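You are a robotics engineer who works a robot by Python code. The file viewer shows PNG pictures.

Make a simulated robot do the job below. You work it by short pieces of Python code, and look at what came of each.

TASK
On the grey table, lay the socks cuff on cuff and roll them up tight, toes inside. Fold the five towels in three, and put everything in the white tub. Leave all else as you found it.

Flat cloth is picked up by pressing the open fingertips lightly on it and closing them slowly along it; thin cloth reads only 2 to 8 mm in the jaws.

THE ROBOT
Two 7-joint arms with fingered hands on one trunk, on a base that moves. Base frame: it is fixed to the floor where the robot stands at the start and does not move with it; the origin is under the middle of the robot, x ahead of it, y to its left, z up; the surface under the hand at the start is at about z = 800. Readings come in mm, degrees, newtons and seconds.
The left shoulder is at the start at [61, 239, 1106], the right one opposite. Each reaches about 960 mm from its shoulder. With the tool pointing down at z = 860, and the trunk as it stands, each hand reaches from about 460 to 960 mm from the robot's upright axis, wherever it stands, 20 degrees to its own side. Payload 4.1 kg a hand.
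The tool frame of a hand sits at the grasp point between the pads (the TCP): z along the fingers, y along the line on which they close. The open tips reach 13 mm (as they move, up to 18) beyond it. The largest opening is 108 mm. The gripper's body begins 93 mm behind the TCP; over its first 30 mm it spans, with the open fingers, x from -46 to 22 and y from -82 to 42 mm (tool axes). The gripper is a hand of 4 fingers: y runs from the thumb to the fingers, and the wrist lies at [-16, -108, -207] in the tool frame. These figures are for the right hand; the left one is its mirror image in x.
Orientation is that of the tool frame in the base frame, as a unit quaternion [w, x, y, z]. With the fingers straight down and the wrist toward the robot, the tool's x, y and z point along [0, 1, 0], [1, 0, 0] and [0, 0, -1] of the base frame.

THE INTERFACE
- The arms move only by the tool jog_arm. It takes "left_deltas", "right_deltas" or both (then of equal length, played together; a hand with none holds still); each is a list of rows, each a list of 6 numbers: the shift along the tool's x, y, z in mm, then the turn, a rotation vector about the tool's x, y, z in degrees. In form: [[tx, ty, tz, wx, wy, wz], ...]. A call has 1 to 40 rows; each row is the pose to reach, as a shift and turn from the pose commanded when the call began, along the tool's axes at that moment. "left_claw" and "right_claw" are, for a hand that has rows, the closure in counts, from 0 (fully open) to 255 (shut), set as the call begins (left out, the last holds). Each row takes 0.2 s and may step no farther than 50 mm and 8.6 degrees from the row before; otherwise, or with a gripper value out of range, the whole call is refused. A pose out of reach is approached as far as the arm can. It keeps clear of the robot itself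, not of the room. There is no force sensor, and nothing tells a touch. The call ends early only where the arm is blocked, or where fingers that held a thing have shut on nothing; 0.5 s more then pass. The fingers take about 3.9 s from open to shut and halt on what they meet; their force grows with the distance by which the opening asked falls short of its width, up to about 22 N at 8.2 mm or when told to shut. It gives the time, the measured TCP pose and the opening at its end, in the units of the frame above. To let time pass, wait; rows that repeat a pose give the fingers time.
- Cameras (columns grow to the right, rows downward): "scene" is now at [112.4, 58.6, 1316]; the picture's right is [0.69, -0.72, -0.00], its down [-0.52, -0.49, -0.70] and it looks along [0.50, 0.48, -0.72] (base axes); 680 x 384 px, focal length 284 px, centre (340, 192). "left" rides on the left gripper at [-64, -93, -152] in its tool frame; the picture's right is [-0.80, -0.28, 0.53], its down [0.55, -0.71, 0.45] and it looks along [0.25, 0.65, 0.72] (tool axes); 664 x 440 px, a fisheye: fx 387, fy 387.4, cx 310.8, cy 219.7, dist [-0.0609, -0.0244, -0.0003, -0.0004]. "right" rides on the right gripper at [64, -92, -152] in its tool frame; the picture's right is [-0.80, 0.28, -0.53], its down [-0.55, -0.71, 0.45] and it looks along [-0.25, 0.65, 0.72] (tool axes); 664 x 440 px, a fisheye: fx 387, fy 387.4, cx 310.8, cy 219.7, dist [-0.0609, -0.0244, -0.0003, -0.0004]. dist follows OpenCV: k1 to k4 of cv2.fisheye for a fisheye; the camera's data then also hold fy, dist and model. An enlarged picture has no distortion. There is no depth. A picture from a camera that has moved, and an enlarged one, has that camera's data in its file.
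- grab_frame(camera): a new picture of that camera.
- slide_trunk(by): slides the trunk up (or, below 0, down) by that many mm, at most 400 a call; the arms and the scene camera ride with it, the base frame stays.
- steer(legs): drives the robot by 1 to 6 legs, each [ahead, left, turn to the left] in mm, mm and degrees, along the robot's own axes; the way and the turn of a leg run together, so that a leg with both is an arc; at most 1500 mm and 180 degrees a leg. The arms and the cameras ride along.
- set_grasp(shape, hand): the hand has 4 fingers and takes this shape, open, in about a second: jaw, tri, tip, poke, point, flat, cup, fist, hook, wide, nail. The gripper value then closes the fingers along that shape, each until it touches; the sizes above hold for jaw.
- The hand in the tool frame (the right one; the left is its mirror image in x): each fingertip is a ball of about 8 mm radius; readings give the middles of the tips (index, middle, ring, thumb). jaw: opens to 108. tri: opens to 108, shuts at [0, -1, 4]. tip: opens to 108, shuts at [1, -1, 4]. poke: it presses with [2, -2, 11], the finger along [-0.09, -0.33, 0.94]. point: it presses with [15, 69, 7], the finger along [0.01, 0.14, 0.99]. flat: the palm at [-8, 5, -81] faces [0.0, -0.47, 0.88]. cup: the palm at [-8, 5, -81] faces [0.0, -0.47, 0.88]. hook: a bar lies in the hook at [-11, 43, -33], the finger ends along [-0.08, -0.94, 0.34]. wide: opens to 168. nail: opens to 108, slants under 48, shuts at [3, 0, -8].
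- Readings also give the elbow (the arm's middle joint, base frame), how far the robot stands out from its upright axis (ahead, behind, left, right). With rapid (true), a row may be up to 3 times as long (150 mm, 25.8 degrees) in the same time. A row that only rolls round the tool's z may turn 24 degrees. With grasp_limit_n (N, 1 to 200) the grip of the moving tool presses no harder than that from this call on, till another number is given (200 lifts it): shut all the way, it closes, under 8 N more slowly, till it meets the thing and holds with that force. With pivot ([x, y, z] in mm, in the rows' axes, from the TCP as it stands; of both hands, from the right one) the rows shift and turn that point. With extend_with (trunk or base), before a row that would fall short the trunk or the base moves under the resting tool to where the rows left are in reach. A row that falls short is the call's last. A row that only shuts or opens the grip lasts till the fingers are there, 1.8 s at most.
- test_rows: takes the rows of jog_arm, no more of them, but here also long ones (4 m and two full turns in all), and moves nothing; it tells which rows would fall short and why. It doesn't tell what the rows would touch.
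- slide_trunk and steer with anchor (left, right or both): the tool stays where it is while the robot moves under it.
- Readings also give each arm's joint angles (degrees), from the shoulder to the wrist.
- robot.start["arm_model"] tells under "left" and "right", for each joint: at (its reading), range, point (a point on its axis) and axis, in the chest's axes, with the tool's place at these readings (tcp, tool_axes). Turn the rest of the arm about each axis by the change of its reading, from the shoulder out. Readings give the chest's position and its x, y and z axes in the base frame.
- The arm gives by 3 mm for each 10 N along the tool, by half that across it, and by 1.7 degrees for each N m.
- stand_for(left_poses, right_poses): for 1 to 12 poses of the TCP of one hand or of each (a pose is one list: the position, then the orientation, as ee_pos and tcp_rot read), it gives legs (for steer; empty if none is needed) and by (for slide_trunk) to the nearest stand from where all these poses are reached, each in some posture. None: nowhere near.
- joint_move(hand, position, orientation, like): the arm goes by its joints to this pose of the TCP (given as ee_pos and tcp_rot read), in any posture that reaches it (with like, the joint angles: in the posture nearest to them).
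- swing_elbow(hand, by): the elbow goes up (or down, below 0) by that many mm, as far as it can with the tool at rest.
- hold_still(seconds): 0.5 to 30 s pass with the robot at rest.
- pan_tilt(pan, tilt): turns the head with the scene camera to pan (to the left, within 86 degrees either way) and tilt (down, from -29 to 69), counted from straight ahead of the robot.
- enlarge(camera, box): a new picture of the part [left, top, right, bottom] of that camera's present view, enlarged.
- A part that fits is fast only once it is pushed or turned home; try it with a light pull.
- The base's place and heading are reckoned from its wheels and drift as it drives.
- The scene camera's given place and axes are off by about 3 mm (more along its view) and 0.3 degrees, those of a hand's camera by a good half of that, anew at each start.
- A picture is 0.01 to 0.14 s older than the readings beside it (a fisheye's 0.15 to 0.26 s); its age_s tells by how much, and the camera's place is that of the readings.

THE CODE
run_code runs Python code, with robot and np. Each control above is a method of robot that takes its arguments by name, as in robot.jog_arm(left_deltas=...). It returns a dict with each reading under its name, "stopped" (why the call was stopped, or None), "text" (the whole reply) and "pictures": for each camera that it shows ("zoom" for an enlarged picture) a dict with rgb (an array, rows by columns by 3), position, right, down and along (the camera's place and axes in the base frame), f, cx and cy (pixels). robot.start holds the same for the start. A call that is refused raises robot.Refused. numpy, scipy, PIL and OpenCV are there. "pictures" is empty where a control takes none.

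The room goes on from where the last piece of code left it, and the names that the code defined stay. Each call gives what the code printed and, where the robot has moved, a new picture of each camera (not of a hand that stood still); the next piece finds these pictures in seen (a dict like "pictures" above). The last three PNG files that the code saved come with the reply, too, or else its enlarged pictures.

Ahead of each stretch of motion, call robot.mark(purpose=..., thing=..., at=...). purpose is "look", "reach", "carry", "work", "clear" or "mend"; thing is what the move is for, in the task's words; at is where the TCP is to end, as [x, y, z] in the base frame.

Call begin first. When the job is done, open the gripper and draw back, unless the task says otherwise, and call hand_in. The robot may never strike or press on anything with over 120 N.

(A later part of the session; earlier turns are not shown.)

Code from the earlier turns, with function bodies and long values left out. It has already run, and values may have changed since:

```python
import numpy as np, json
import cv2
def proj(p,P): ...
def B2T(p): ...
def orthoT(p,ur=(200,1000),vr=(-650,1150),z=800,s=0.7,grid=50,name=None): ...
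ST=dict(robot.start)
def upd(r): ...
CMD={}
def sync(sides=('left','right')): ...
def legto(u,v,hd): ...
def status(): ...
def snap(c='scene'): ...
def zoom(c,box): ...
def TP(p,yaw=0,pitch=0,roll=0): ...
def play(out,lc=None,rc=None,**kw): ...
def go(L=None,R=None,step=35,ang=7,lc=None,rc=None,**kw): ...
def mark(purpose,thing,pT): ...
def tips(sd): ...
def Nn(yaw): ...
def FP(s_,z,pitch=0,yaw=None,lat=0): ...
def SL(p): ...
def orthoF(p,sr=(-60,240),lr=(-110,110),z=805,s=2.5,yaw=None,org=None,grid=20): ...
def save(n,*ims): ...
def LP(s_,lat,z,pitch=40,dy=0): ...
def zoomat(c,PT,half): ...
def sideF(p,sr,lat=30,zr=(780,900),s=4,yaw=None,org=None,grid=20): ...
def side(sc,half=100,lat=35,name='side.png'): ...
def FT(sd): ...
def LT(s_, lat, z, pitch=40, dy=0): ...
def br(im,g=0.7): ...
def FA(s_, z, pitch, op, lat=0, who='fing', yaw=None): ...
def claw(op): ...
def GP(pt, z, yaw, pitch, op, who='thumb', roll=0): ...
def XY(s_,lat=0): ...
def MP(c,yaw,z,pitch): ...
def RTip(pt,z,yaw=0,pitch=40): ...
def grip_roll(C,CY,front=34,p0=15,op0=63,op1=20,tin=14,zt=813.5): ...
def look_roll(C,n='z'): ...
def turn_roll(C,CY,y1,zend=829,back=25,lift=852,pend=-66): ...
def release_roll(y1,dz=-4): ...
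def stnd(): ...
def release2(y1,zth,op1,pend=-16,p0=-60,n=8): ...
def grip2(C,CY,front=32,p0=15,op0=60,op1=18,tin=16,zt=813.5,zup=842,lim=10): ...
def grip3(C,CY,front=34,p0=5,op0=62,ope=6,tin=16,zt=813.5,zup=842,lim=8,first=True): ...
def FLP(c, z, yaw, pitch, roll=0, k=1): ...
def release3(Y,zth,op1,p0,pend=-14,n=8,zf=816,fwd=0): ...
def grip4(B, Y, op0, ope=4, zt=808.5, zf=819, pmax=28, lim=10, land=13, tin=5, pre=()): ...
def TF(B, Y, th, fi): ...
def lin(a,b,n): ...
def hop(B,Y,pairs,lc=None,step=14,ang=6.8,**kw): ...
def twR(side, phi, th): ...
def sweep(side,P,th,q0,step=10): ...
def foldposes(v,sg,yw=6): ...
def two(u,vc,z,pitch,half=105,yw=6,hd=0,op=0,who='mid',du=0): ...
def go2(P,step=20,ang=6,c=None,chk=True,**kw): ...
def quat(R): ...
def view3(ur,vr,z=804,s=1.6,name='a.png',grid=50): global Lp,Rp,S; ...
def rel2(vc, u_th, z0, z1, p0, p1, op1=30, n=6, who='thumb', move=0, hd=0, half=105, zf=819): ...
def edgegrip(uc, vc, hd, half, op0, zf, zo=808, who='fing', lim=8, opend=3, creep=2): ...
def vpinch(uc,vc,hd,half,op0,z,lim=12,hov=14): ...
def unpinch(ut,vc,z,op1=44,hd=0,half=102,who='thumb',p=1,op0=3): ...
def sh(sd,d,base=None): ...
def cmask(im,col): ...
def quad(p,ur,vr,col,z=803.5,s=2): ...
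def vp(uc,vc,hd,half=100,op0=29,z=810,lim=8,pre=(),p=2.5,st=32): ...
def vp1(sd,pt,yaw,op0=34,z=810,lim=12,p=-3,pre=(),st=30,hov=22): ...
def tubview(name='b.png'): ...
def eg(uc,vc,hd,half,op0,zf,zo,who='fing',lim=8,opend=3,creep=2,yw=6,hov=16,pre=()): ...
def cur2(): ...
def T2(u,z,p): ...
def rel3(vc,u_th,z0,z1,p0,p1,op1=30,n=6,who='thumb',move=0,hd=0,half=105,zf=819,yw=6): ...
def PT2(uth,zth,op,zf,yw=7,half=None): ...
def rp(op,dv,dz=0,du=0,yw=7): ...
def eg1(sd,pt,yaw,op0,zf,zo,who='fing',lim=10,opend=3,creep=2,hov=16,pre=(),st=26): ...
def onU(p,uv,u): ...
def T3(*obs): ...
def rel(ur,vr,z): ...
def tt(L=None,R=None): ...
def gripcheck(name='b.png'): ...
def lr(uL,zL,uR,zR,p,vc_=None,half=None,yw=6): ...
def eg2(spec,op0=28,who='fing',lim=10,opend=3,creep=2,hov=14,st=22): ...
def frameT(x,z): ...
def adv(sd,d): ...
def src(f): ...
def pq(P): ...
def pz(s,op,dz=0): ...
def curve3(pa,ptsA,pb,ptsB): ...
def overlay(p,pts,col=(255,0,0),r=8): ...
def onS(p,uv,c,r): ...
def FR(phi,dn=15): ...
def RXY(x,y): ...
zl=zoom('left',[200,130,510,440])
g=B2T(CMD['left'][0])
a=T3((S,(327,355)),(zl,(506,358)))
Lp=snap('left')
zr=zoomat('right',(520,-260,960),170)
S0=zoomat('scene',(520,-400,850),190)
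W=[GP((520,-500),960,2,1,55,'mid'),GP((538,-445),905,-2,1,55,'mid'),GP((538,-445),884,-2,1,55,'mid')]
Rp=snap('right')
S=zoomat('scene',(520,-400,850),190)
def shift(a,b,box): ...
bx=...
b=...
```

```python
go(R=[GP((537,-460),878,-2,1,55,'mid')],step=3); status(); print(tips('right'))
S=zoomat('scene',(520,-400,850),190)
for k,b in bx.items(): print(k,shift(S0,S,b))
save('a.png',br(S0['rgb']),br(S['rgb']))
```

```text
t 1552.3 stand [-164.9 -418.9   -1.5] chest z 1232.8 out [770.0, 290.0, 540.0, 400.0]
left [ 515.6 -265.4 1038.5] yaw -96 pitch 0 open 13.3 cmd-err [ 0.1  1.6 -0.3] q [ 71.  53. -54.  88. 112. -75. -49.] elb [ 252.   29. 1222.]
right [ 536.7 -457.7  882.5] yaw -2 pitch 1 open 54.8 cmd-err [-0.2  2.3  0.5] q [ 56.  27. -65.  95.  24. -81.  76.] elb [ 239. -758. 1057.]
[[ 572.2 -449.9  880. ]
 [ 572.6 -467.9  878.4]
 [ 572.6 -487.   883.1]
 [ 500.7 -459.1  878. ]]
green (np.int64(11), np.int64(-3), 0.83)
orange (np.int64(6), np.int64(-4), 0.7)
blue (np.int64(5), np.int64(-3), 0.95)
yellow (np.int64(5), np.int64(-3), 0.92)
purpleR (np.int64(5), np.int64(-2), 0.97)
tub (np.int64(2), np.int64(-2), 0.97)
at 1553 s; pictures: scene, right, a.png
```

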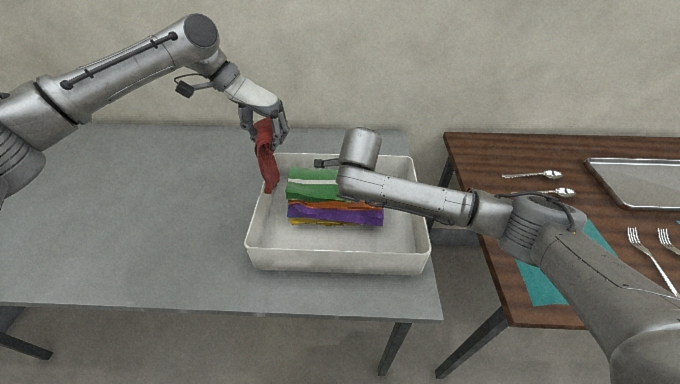

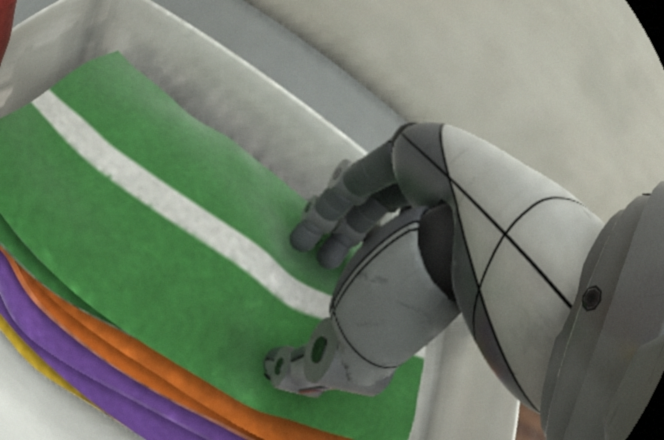

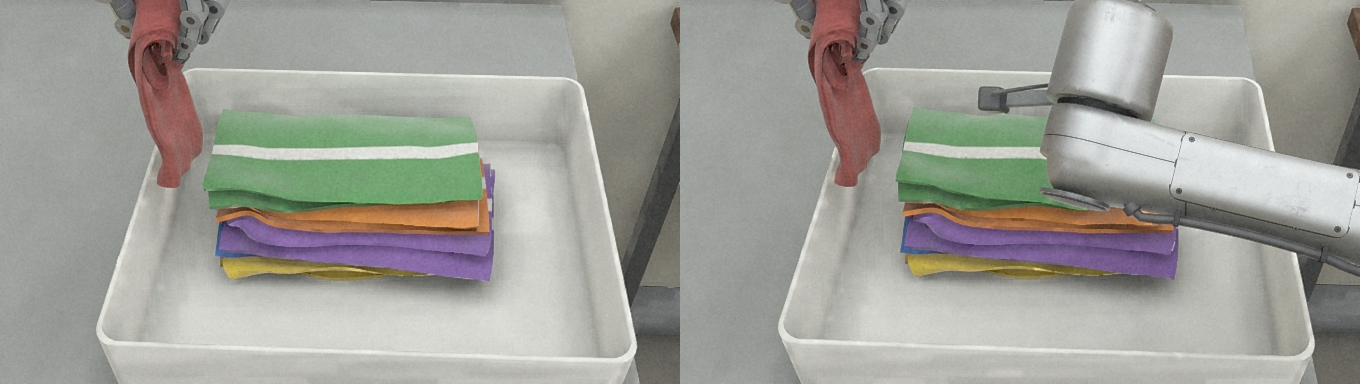

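```python
go(R=[GP((536,-480),878,-2,1,55,'mid'),GP((536,-477),890,-2,1,55,'mid'),GP((530,-485),940,-2,1,55,'mid')],step=[4,4,16])
mark('clear','towels',(440,-620,1040))
go(R=[TP((440,-620,1040),8,0)],step=26); status()
S=zoomat('scene',(520,-400,850),190)
for k,b in bx.items(): print(k,shift(S0,S,b))
save('a.png',br(S0['rgb']),br(S['rgb']))
S=zoomat('scene',(540,-290,880),130); Lp=snap('left')
save('b.png',orthoT(S,(400,700),(-400,-150),z=895,s=2.2,grid=20),orthoT(Lp,(400,700),(-400,-150),z=895,s=2.2,grid=20),orthoT(Lp,(400,700),(-400,-150),z=812,s=2.2,grid=20))
```

```text
t 1558.8 stand [-164.9 -418.9   -1.5] chest z 1232.3 out [750.0, 290.0, 540.0, 590.0]
left [ 515.4 -266.8 1038.8] yaw -96 pitch 0 open 13.3 cmd-err [-0.1  0.2  0. ] q [ 71.  53. -54.  88. 112. -75. -49.] elb [ 251.   28. 1222.]
right [ 439.  -620.  1040.2] yaw 8 pitch 0 open 55.4 cmd-err [-1.  -0.   0.2] q [ 52.  58. -47. 130.  47. -87.  64.] elb [ 167. -935. 1147.]
green (np.int64(25), np.int64(-1), 0.76)
orange (np.int64(17), np.int64(-2), 0.78)
blue (np.int64(17), np.int64(-1), 0.96)
yellow (np.int64(17), np.int64(-1), 0.93)
purpleR (np.int64(20), np.int64(0), 0.98)
tub (np.int64(0), np.int64(0), 0.98)
at 1559 s; pictures: scene, right, a.png, b.png
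```

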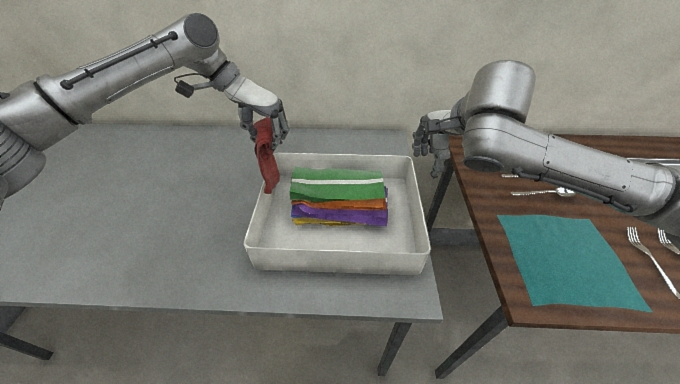

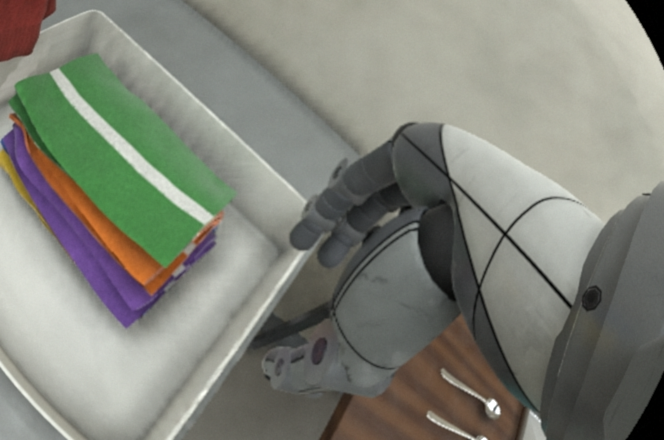

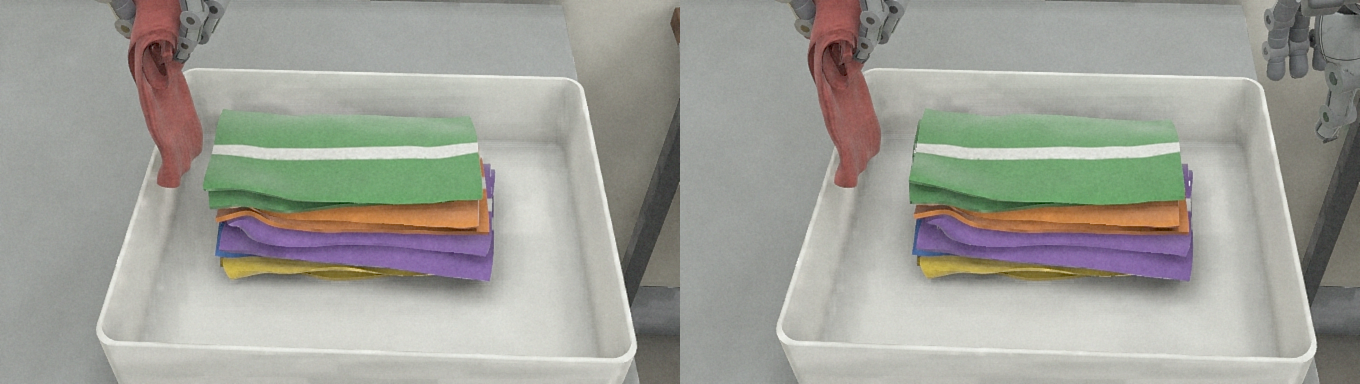

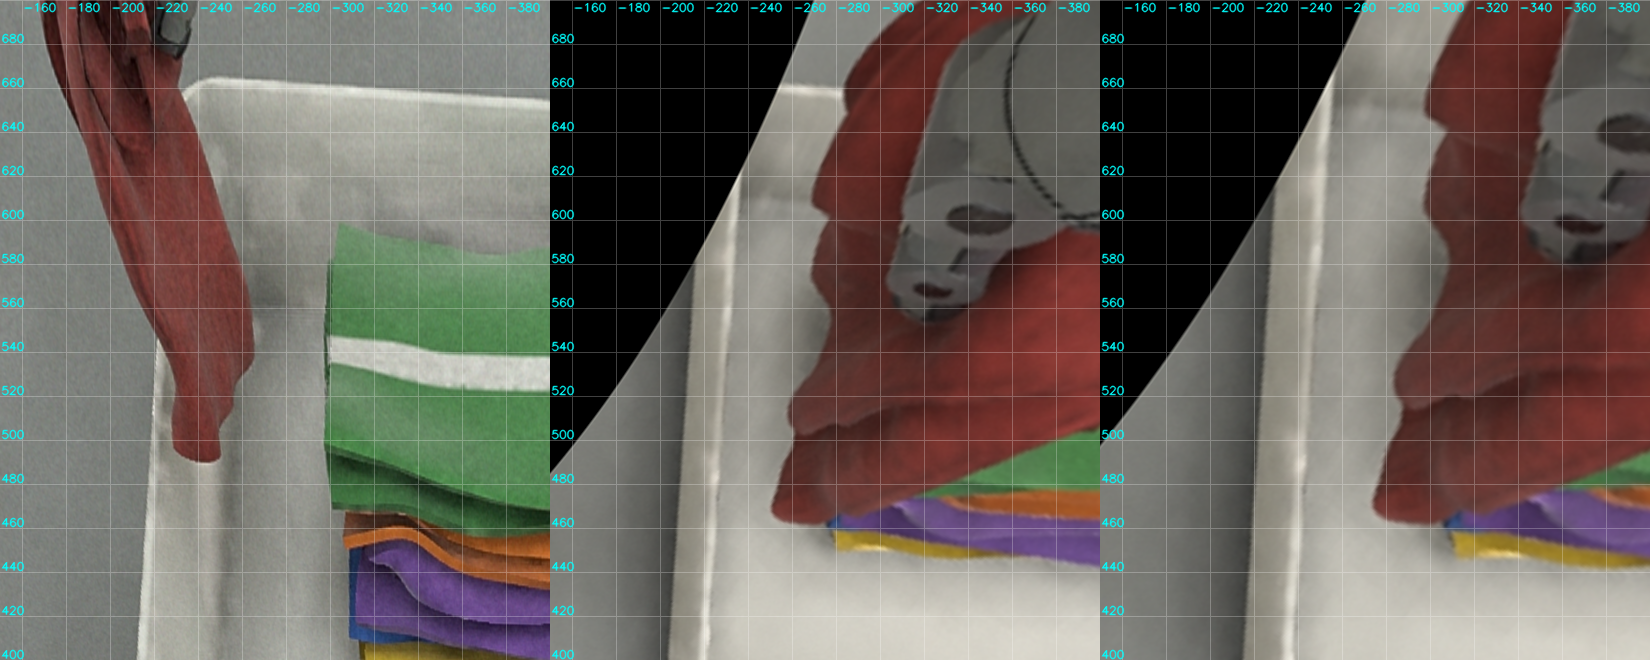

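```python
g=B2T(CMD['left'][0]); S=zoomat('scene',g+np.array([0,10,30]),95)
Pb,Rb=CMD['left']
def sideview(p,x0,s=4):
    ys=np.arange(-100,80,1/s); zs=np.arange(-120,60,1/s); Z,Y=np.meshgrid(zs,ys,indexing='ij')
    P=Pb+np.stack([np.full_like(Y,x0),Y,Z],-1)@Rb.T
    uv=proj(p,P).astype(np.float32); im=cv2.remap(np.ascontiguousarray(br(p['rgb'],0.7)),uv[...,0],uv[...,1],cv2.INTER_CUBIC)
    for y in range(-100,80,20): cv2.line(im,(int((y+100)*s),0),(int((y+100)*s),im.shape[0]),(0,255,255),1); cv2.putText(im,str(y),(int((y+100)*s)+2,12),0,0.4,(0,0,255),1)
    for z in range(-120,60,20): cv2.line(im,(0,int((z+120)*s)),(im.shape[1],int((z+120)*s)),(0,255,255),1); cv2.putText(im,str(z),(2,int((z+120)*s)+12),0,0.4,(0,0,255),1)
    return im
save('a.png',sideview(S,-4),sideview(S,-12)); print(np.array(ST['left_fingertips']))
```

```text
[[ -8.   11.3   4.5]
 [ 10.2  10.9   3.7]
 [ 27.2   8.3   0.9]
 [  0.1 -18.1   3.2]]
at 1559 s; pictures: a.png
```

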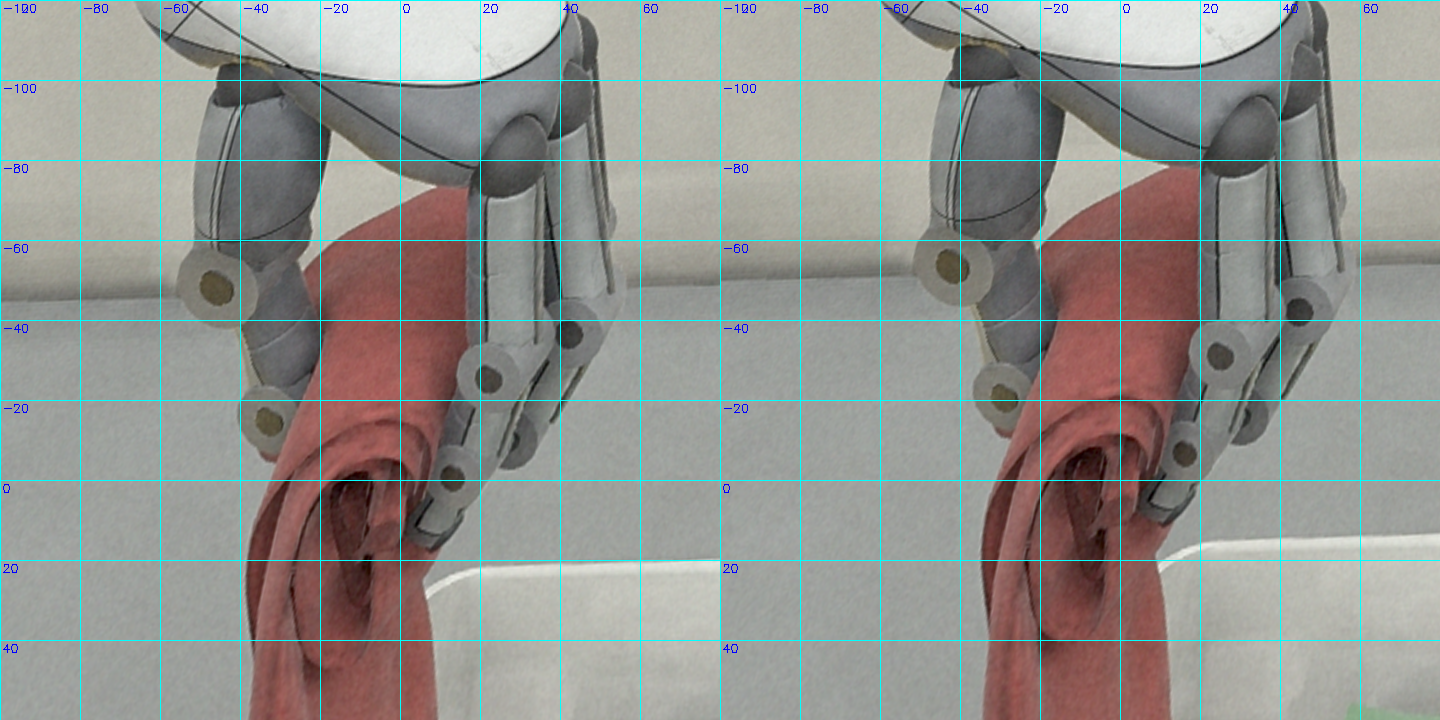

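```python
def LP(v,z,p=0,u=552): return TP((u,v,z),-94,p)
W=[LP(-425,1030,4),LP(-428,1010,4),LP(-395,996,6),LP(-367,969,8),LP(-335,950,8),LP(-303,936,6),LP(-278,921,3),LP(-269,903,0)]
print(tt(L=W+[LP(-270,872)]))
mark('carry','socks',(552,-270,876))
ok=go(L=W,step=[24,8,10,12,12,10,8,6]); status()
S=zoomat('scene',(545,-290,890),100); zl=zoom('left',[180,130,520,440]); zr=zoomat('right',(545,-300,890),110)
save('a.png',br(S['rgb'],0.55)); save('b.png',br(zl['rgb'],0.55),br(zr['rgb'],0.55))
```

```text
every row is in reach
t 1566.1 stand [-164.9 -418.9   -1.5] chest z 1232.5 out [780.0, 290.0, 500.0, 580.0]
left [ 552.1 -268.6  902.6] yaw -94 pitch 0 open 13.3 cmd-err [ 0.1  0.4 -0.4] q [ 64.  43. -57.  74. 106. -69. -59.] elb [ 262.  -12. 1150.]
right [ 439.6 -619.6 1039.8] yaw 8 pitch 0 open 55.4 cmd-err [-0.4  0.4 -0.2] q [ 52.  58. -47. 130.  47. -87.  64.] elb [ 167. -934. 1147.]
at 1566 s; pictures: scene, left, a.png, b.png
```

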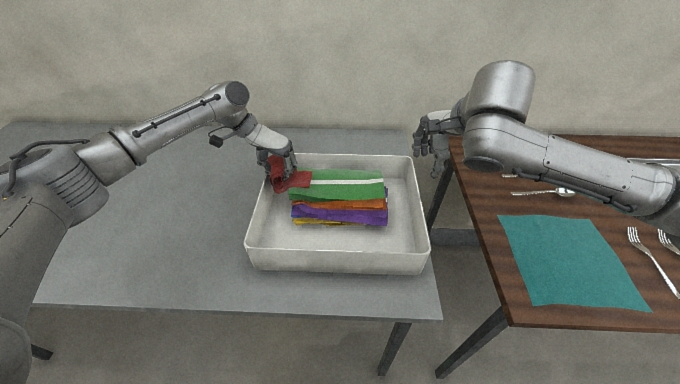

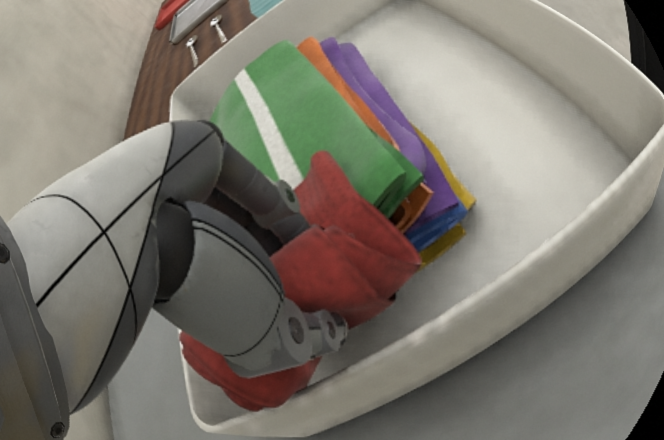

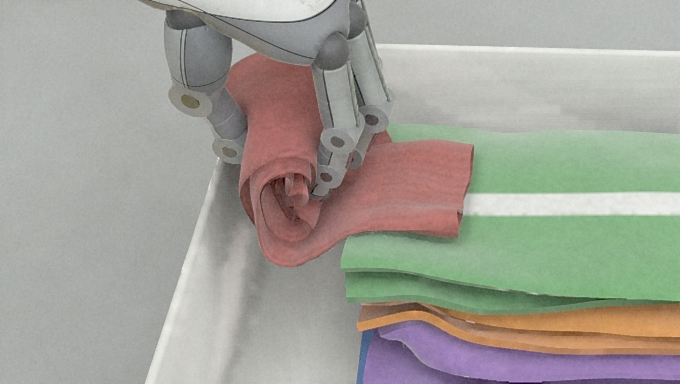

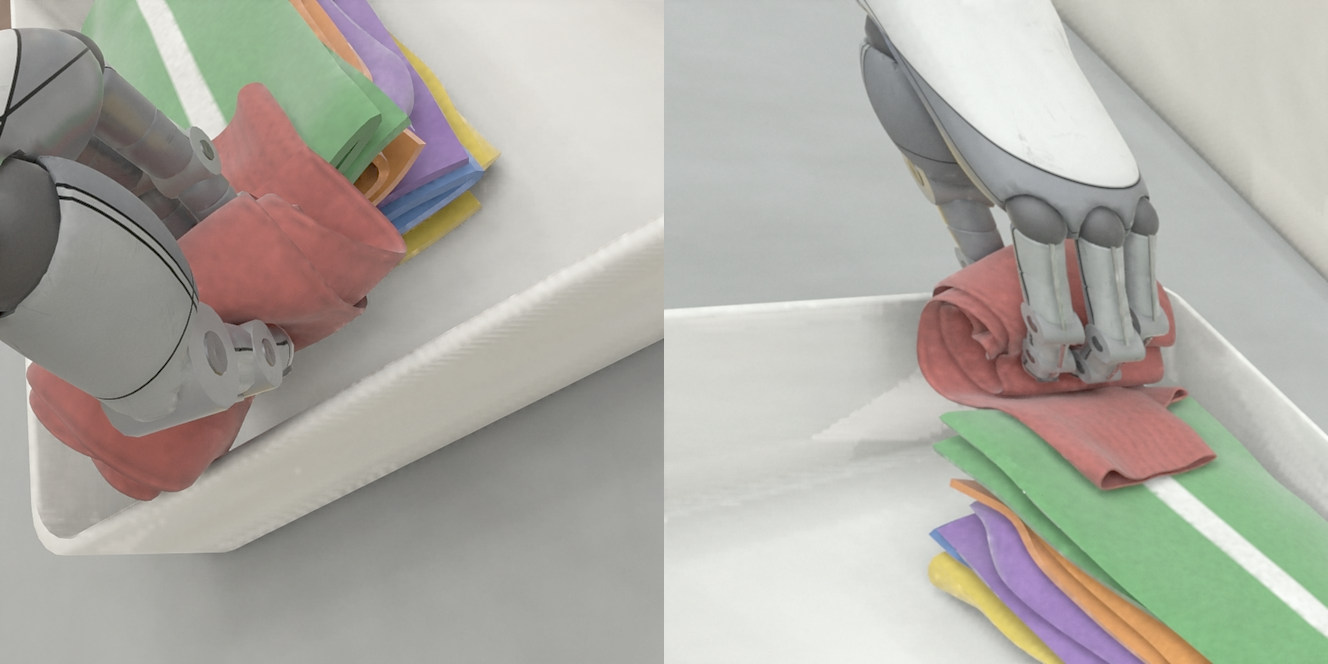

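```python
W=[TP((552,-272,892),-99,-2),TP((552,-271.5,874),-98,-3)]
ok=go(L=W,step=[4,4],ang=3); status(); print(tips('left'))
S=zoomat('scene',(545,-290,880),100); zl=zoom('left',[180,130,520,440]); zr=zoomat('right',(545,-300,890),110)
save('a.png',br(S['rgb'],0.55)); save('b.png',br(zl['rgb'],0.55),br(zr['rgb'],0.55))
```

```text
t 1568.2 stand [-164.9 -418.9   -1.5] chest z 1232.4 out [790.0, 290.0, 480.0, 580.0]
left [ 552.5 -271.2  873.9] yaw -98 pitch -3 open 13.3 cmd-err [ 0.5  0.3 -0.1] q [ 64.  40. -60.  69. 104. -71. -64.] elb [ 270.  -32. 1144.]
right [ 439.5 -619.7 1039.8] yaw 8 pitch 0 open 55.4 cmd-err [-0.5  0.3 -0.2] q [ 52.  58. -47. 130.  47. -87.  64.] elb [ 167. -934. 1147.]
[[ 543.  -281.   868.9]
 [ 561.1 -283.3  869.7]
 [ 578.1 -281.9  872.1]
 [ 555.2 -253.2  871.6]]
at 1568 s; pictures: scene, left, a.png, b.png
```

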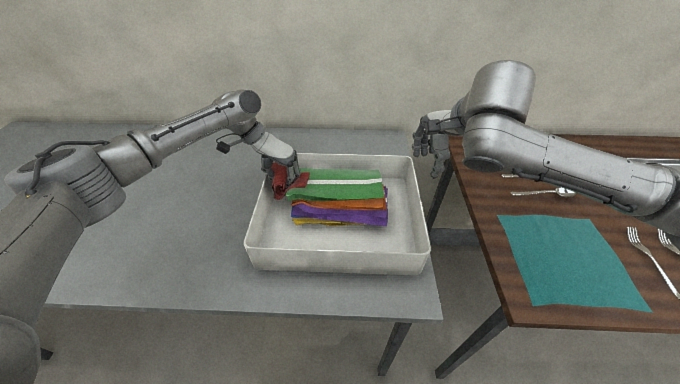

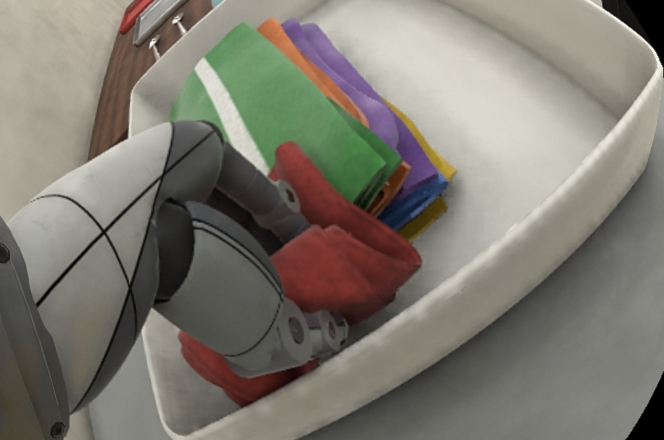

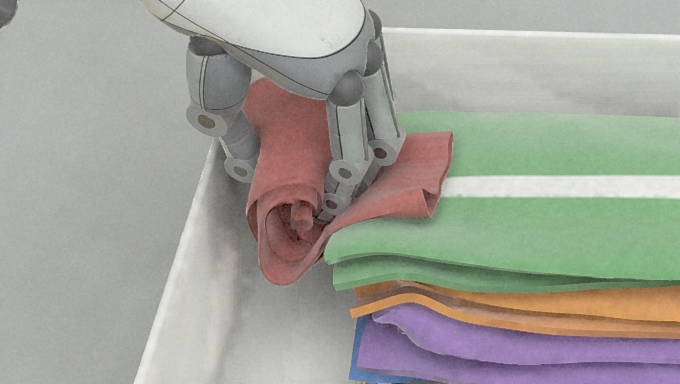

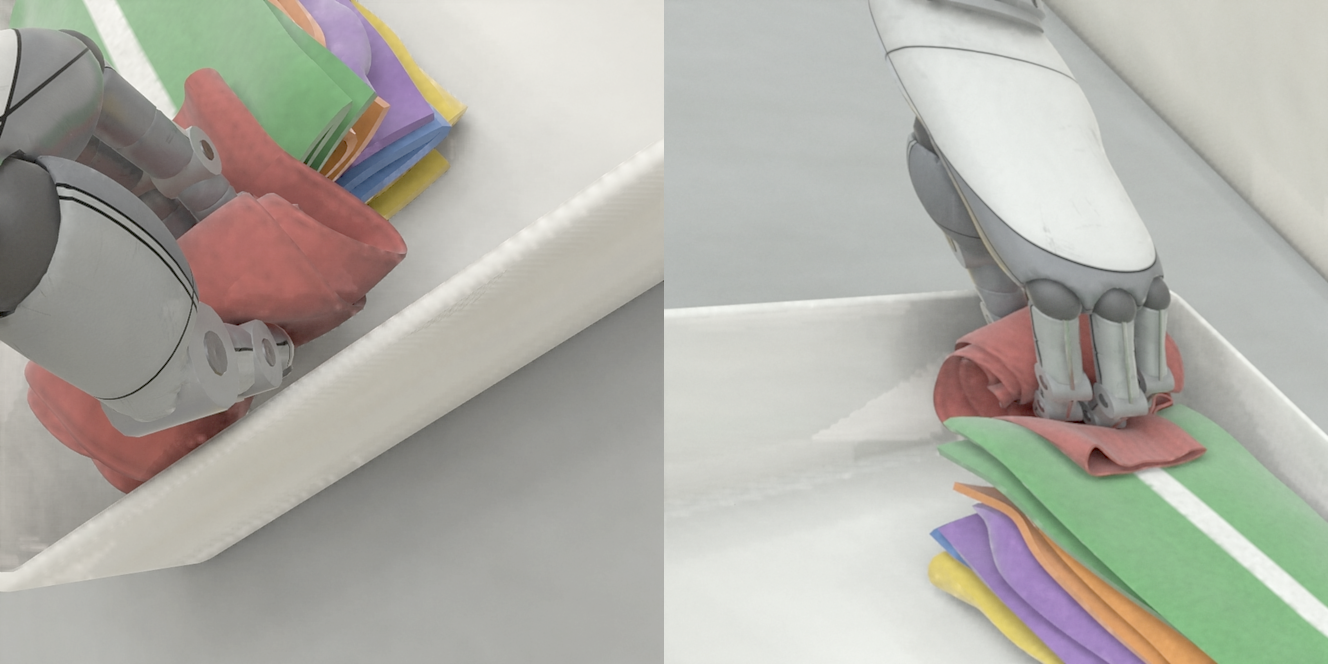

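```python
mark('clear','socks',(545,-275,965))
rows=[TP((552,-271.5-dv,874+dz),-98,-3) for dv,dz in [(1,1),(2,4),(3,9),(3,15),(3,22),(3,31),(3,42)]]
ok=play({'left':rows},lc=claw(40)); print(ok,ST['left_opening'])
if ok: go(L=[TP((550,-276,965),-96,-3)],step=12)
status()
S=zoomat('scene',(545,-290,870),100); zl=zoom('left',[220,100,560,440]); zr=zoomat('right',(545,-300,880),110)
save('a.png',br(S['rgb'],0.55)); save('b.png',br(zl['rgb'],0.55),br(zr['rgb'],0.55))
```

```text
True 36.8
t 1571.6 stand [-164.9 -418.9   -1.5] chest z 1233.4 out [780.0, 290.0, 500.0, 580.0]
left [ 550.2 -275.2  965.4] yaw -96 pitch -3 open 36.8 cmd-err [0.2 0.8 0.4] q [ 69.  45. -58.  77. 106. -74. -55.] elb [ 271.  -12. 1189.]
right [ 439.3 -619.7 1039.8] yaw 8 pitch 0 open 55.4 cmd-err [-0.7  0.3 -0.2] q [ 52.  58. -47. 130.  47. -87.  64.] elb [ 167. -934. 1148.]
at 1572 s; pictures: scene, left, a.png, b.png
```

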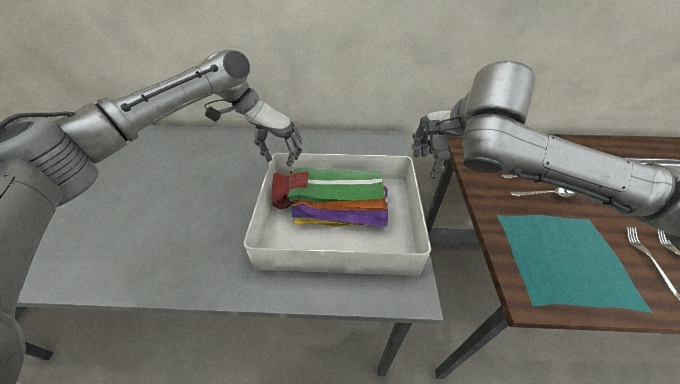

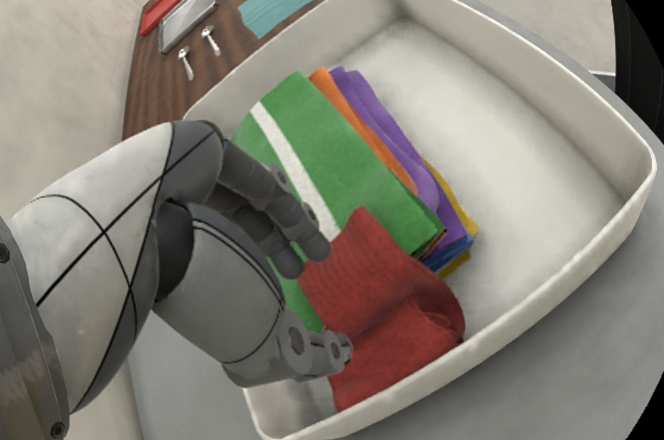

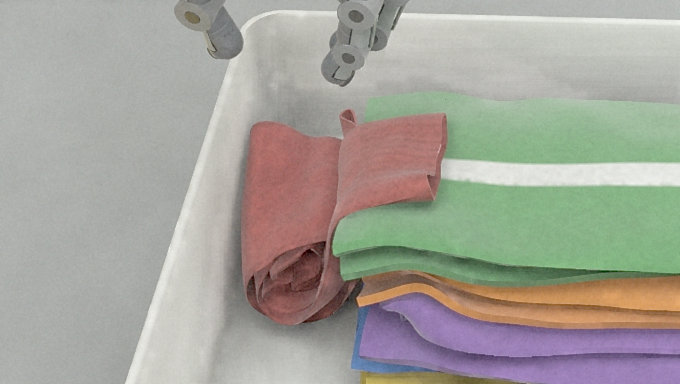

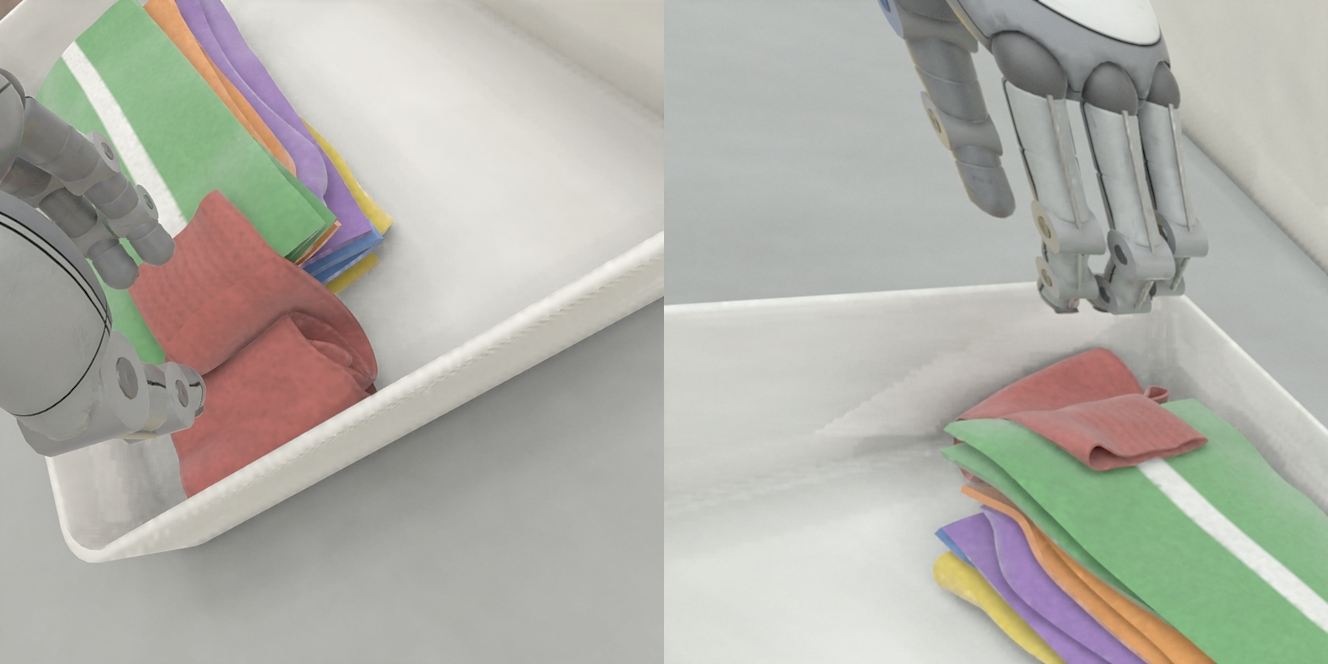

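```python
S=zoomat('scene',(545,-285,865),70); zl=zoom('left',[280,190,500,410]); zr=zoomat('right',(560,-295,885),70)
save('a.png',br(S['rgb'],0.5)); save('b.png',br(zl['rgb'],0.5),br(zr['rgb'],0.5))
```

```text
at 1572 s; pictures: a.png, b.png
```

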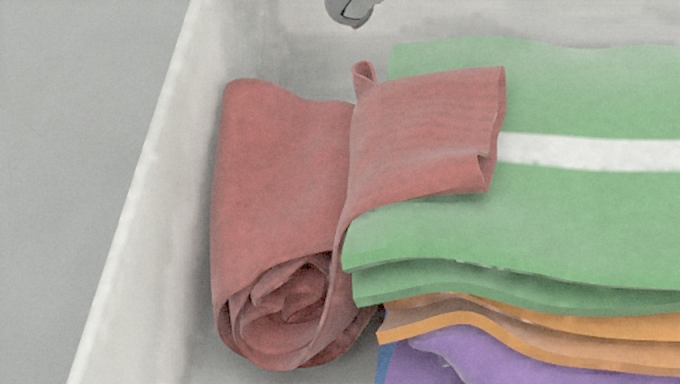

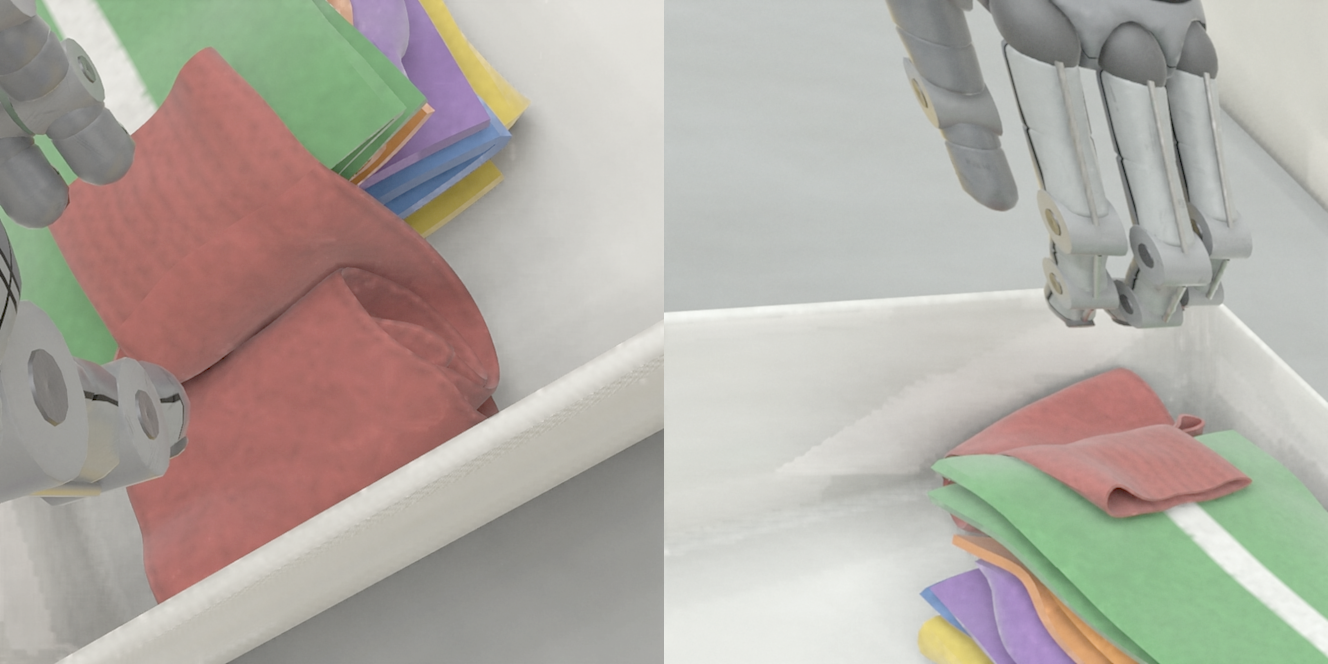

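```python
print('inner cuff near',T3((S,(485,185)),(zl,(205,49)),(zr,(1112-664,505))))
print('inner cuff far',T3((S,(503,67)),(zr,(1250-664,481))))
print('outer cuff far',T3((S,(363,63)),(zr,(1192-664,418))))
print('roll top far',T3((S,(235,80)),(zr,(1120-664,369))))
print('roll near top R',T3((S,(331,253)),(zl,(340,272))))
print('roll near left',T3((S,(213,305)),(zl,(480,410))))
print('roll near bottom',T3((S,(262,368)),(zl,(498,375))))
print('green L hair',T3((S,(343,268)),(zr,(932-664,467))),'green L edge',T3((S,(357,306)),(zr,(930-664,493)),(zl,(427,97))))
print('orange L',T3((S,(378,340)),(zr,(953-664,538)),(zl,(430,108))))
print('green far L',T3((S,(393,44)),(zr,(1235-664,432))))
```

```text
inner cuff near (array([ 510.9, -344.2,  904.1]), array([3.1, 2.3, 1.1]))
inner cuff far (array([ 583.5, -343. ,  887.8]), array([1.1, 1.1]))
outer cuff far (array([ 602.5, -288.8,  873.9]), array([1.3, 1.3]))
roll top far (array([ 607.6, -238.7,  861.2]), array([1.8, 1.8]))
roll near top R (array([ 520.6, -285.2,  862.1]), array([2.4, 2.4]))
roll near left (array([ 514.4, -240.9,  842.1]), array([1.6, 1.6]))
roll near bottom (array([ 506.9, -253.3,  814.5]), array([0.2, 0.2]))
green L hair (array([ 482.5, -295.9,  891.6]), array([0.9, 0.9])) green L edge (array([ 474.1, -301.4,  885.3]), array([1.9, 1.5, 1.1]))
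orange L (array([ 473.7, -306.8,  867.4]), array([2.1, 1.2, 1.3]))
green far L (array([ 620.5, -297.6,  867. ]), array([1.3, 1.3]))
at 1572 s; pictures: none, as the robot has not moved
```

```python
sN=[(1168-664,512),(1200-664,545),(1240-664,585),(1290-664,630),(1326-664,660)]; sF=[(1190-664,503),(1230-664,540),(1280-664,585),(1326-664,625)]
curve3(S,[(505,162),(540,165),(600,168)],zr,sN); curve3(S,[(508,133),(540,136),(600,139)],zr,sF)
cE=[(1112-664,487),(1135-664,497),(1160-664,500),(1200-664,490),(1250-664,480)]
curve3(S,[(478,155),(488,140),(495,120),(498,95)],zr,cE)
cN=[(1000-664,456),(1030-664,466),(1065-664,488),(1100-664,508),(1115-664,516)]
curve3(S,[(355,215),(385,205),(420,198),(455,194),(480,192)],zr,cN)
```

```text
(505, 162) [([538.0, -346.0, 886.0], [508.0, 516.0])]
(540, 165) [([536.0, -358.0, 886.0], [527.0, 535.0])]
(600, 168) [([531.0, -379.0, 888.0], [558.0, 567.0])]
(508, 133) [([546.0, -347.0, 892.0], [526.0, 503.0])]
(540, 136) [([546.0, -358.0, 890.0], [546.0, 522.0])]
(600, 139) [([545.0, -379.0, 889.0], [583.0, 555.0])]
(478, 155) [([517.0, -340.0, 908.0], [448.0, 487.0]), ([543.0, -336.0, 885.0], [499.0, 499.0])]
(488, 140) [([546.0, -339.0, 889.0], [513.0, 496.0])]
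(495, 120) [([554.0, -342.0, 891.0], [533.0, 491.0]), ([556.0, -341.0, 889.0], [536.0, 490.0])]
(498, 95) [([570.0, -342.0, 888.0], [561.0, 485.0])]
(355, 215) []
(385, 205) [([509.0, -308.0, 893.0], [366.0, 466.0])]
(420, 198) [([489.0, -323.0, 918.0], [336.0, 456.0]), ([500.0, -321.0, 907.0], [367.0, 467.0])]
(455, 194) [([502.0, -332.0, 906.0], [398.0, 486.0]), ([504.0, -332.0, 905.0], [401.0, 488.0])]
(480, 192) [([507.0, -340.0, 902.0], [427.0, 503.0]), ([511.0, -340.0, 898.0], [436.0, 508.0])]
at 1572 s; pictures: none, as the robot has not moved
```

```python
yw=-94; th=np.array([531.,-282])
mark('reach','socks',(528,-317,897))
W=[GP(th,925,yw,2,55,'thumb'),GP(th,894.5,yw,2,55,'thumb')]
print(tt(L=W)); go(L=W,step=[10,6],lc=claw(56)); print(ST['left_opening']); print(tips('left'))
S=zoomat('scene',(540,-310,885),80); zr=zoomat('right',(545,-320,890),70); zl=zoom('left',[230,140,480,390])
save('a.png',br(S['rgb'],0.5)); save('b.png',br(zl['rgb'],0.5),br(zr['rgb'],0.5))
```

```text
every row is in reach
52.4
[[ 518.3 -353.3  895.7]
 [ 536.  -354.   894.7]
 [ 553.5 -354.1  899.3]
 [ 534.8 -281.9  894.8]]
at 1575 s; pictures: scene, left, a.png, b.png
```

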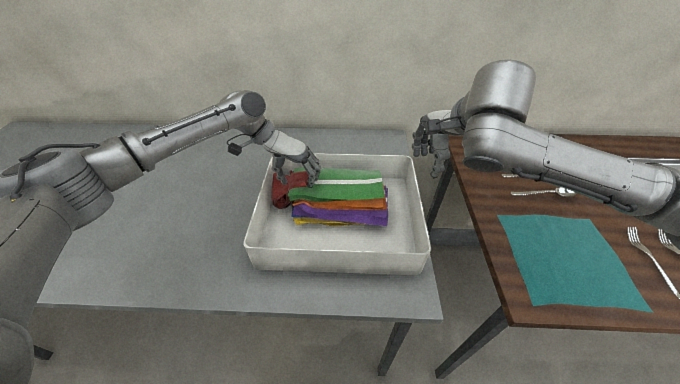

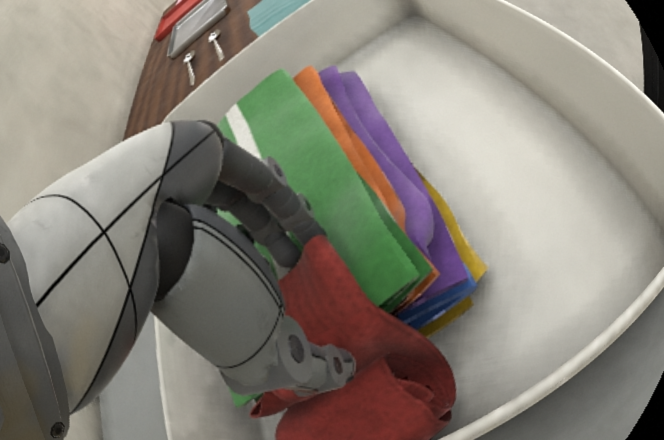

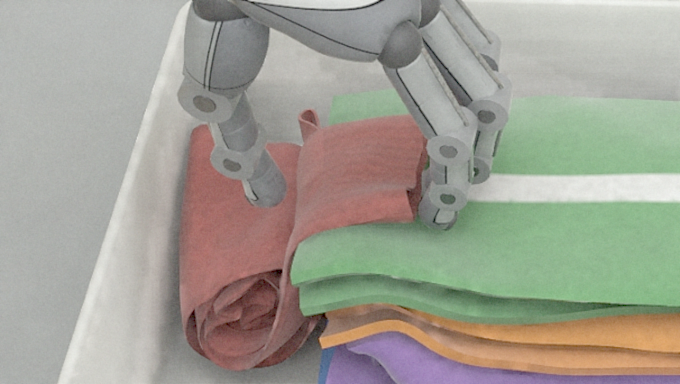

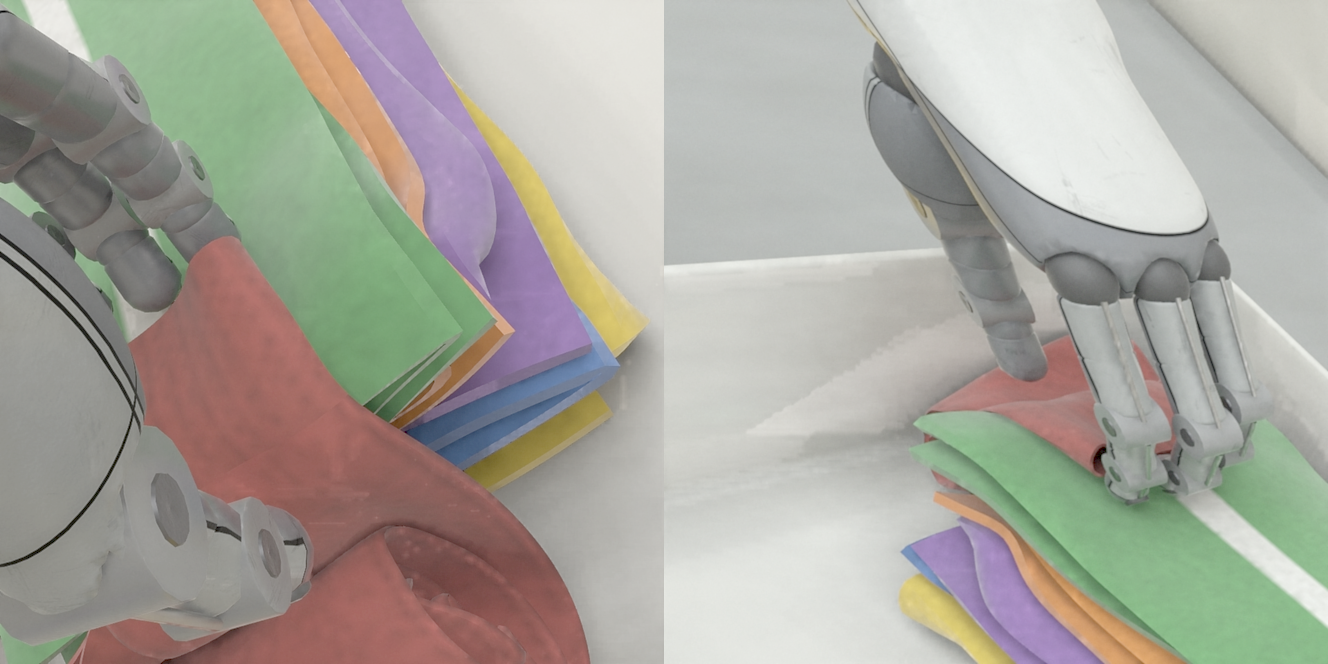

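```python
mark('work','socks',(530,-290,905))
rows=[]
for i in range(11):
    o=max(0,53-5.6*(i+0.5)); rows.append(GP(th,np.interp(o,[0,20,35,50],[904,902,899,896.5]),yw,2,o,'thumb'))
ok=play({'left':rows},lc=255,grasp_limit_n=9); print(ok,ST['left_opening']); print(tips('left'))
S=zoomat('scene',(540,-310,885),80); zr=zoomat('right',(545,-310,895),70); zl=zoom('left',[230,140,480,390])
save('a.png',br(S['rgb'],0.5)); save('b.png',br(zl['rgb'],0.5),br(zr['rgb'],0.5))
```

```text
True 0.0
[[ 520.6 -292.9  902.9]
 [ 541.4 -291.6  902.9]
 [ 557.4 -293.9  907.3]
 [ 530.6 -285.3  903.7]]
at 1578 s; pictures: scene, left, a.png, b.png
```

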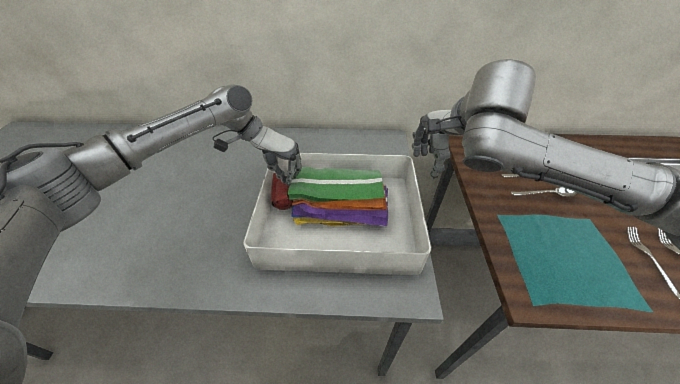

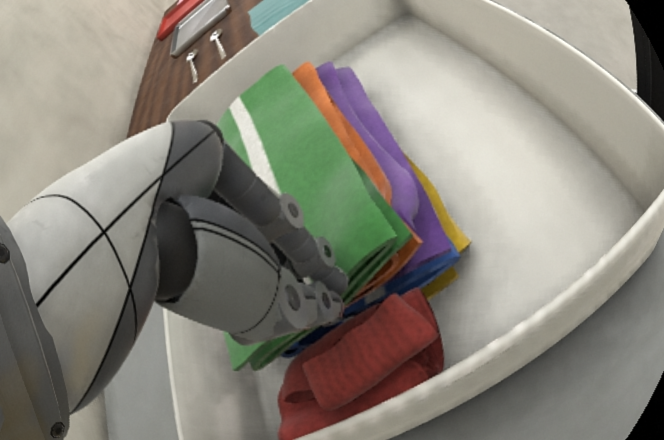

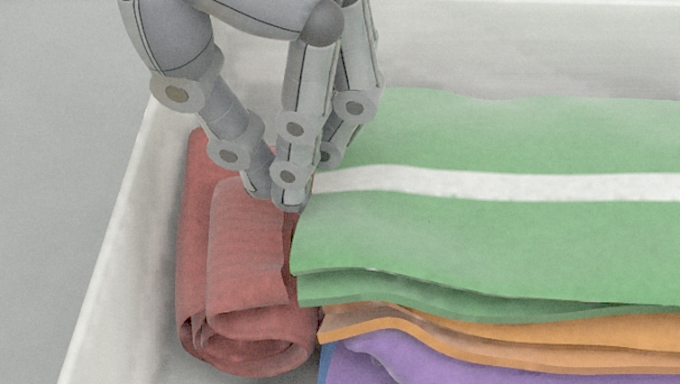

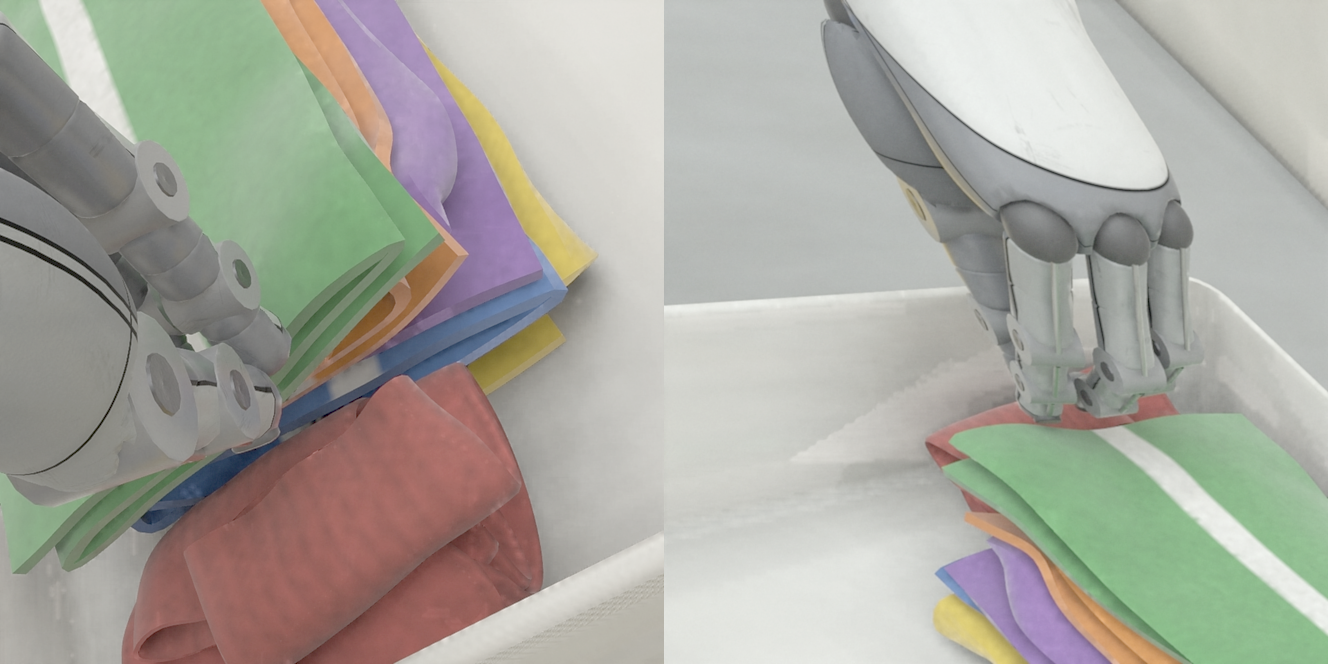

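```python
mark('clear','socks',(545,-305,965))
go(L=[TP((545,-305,965),-94,0)],step=12,lc=claw(30)); status()
S=zoomat('scene',(555,-270,850),70); zl=zoomat('left',(555,-265,845),80); zr=zoomat('right',(560,-275,860),80)
save('a.png',br(S['rgb'],0.5)); save('b.png',br(zl['rgb'],0.5),br(zr['rgb'],0.5))
```

```text
t 1579.9 stand [-164.9 -418.9   -1.5] chest z 1231.6 out [780.0, 290.0, 490.0, 580.0]
left [ 545.2 -305.2  965.4] yaw -94 pitch -0 open 27.4 cmd-err [ 0.2 -0.2  0.4] q [ 69.  44. -58.  79. 107. -70. -51.] elb [ 272.  -16. 1183.]
right [ 439.5 -619.8 1039.8] yaw 8 pitch 0 open 55.4 cmd-err [-0.5  0.2 -0.2] q [ 52.  58. -47. 130.  48. -87.  64.] elb [ 167. -934. 1147.]
at 1580 s; pictures: scene, left, a.png, b.png
```

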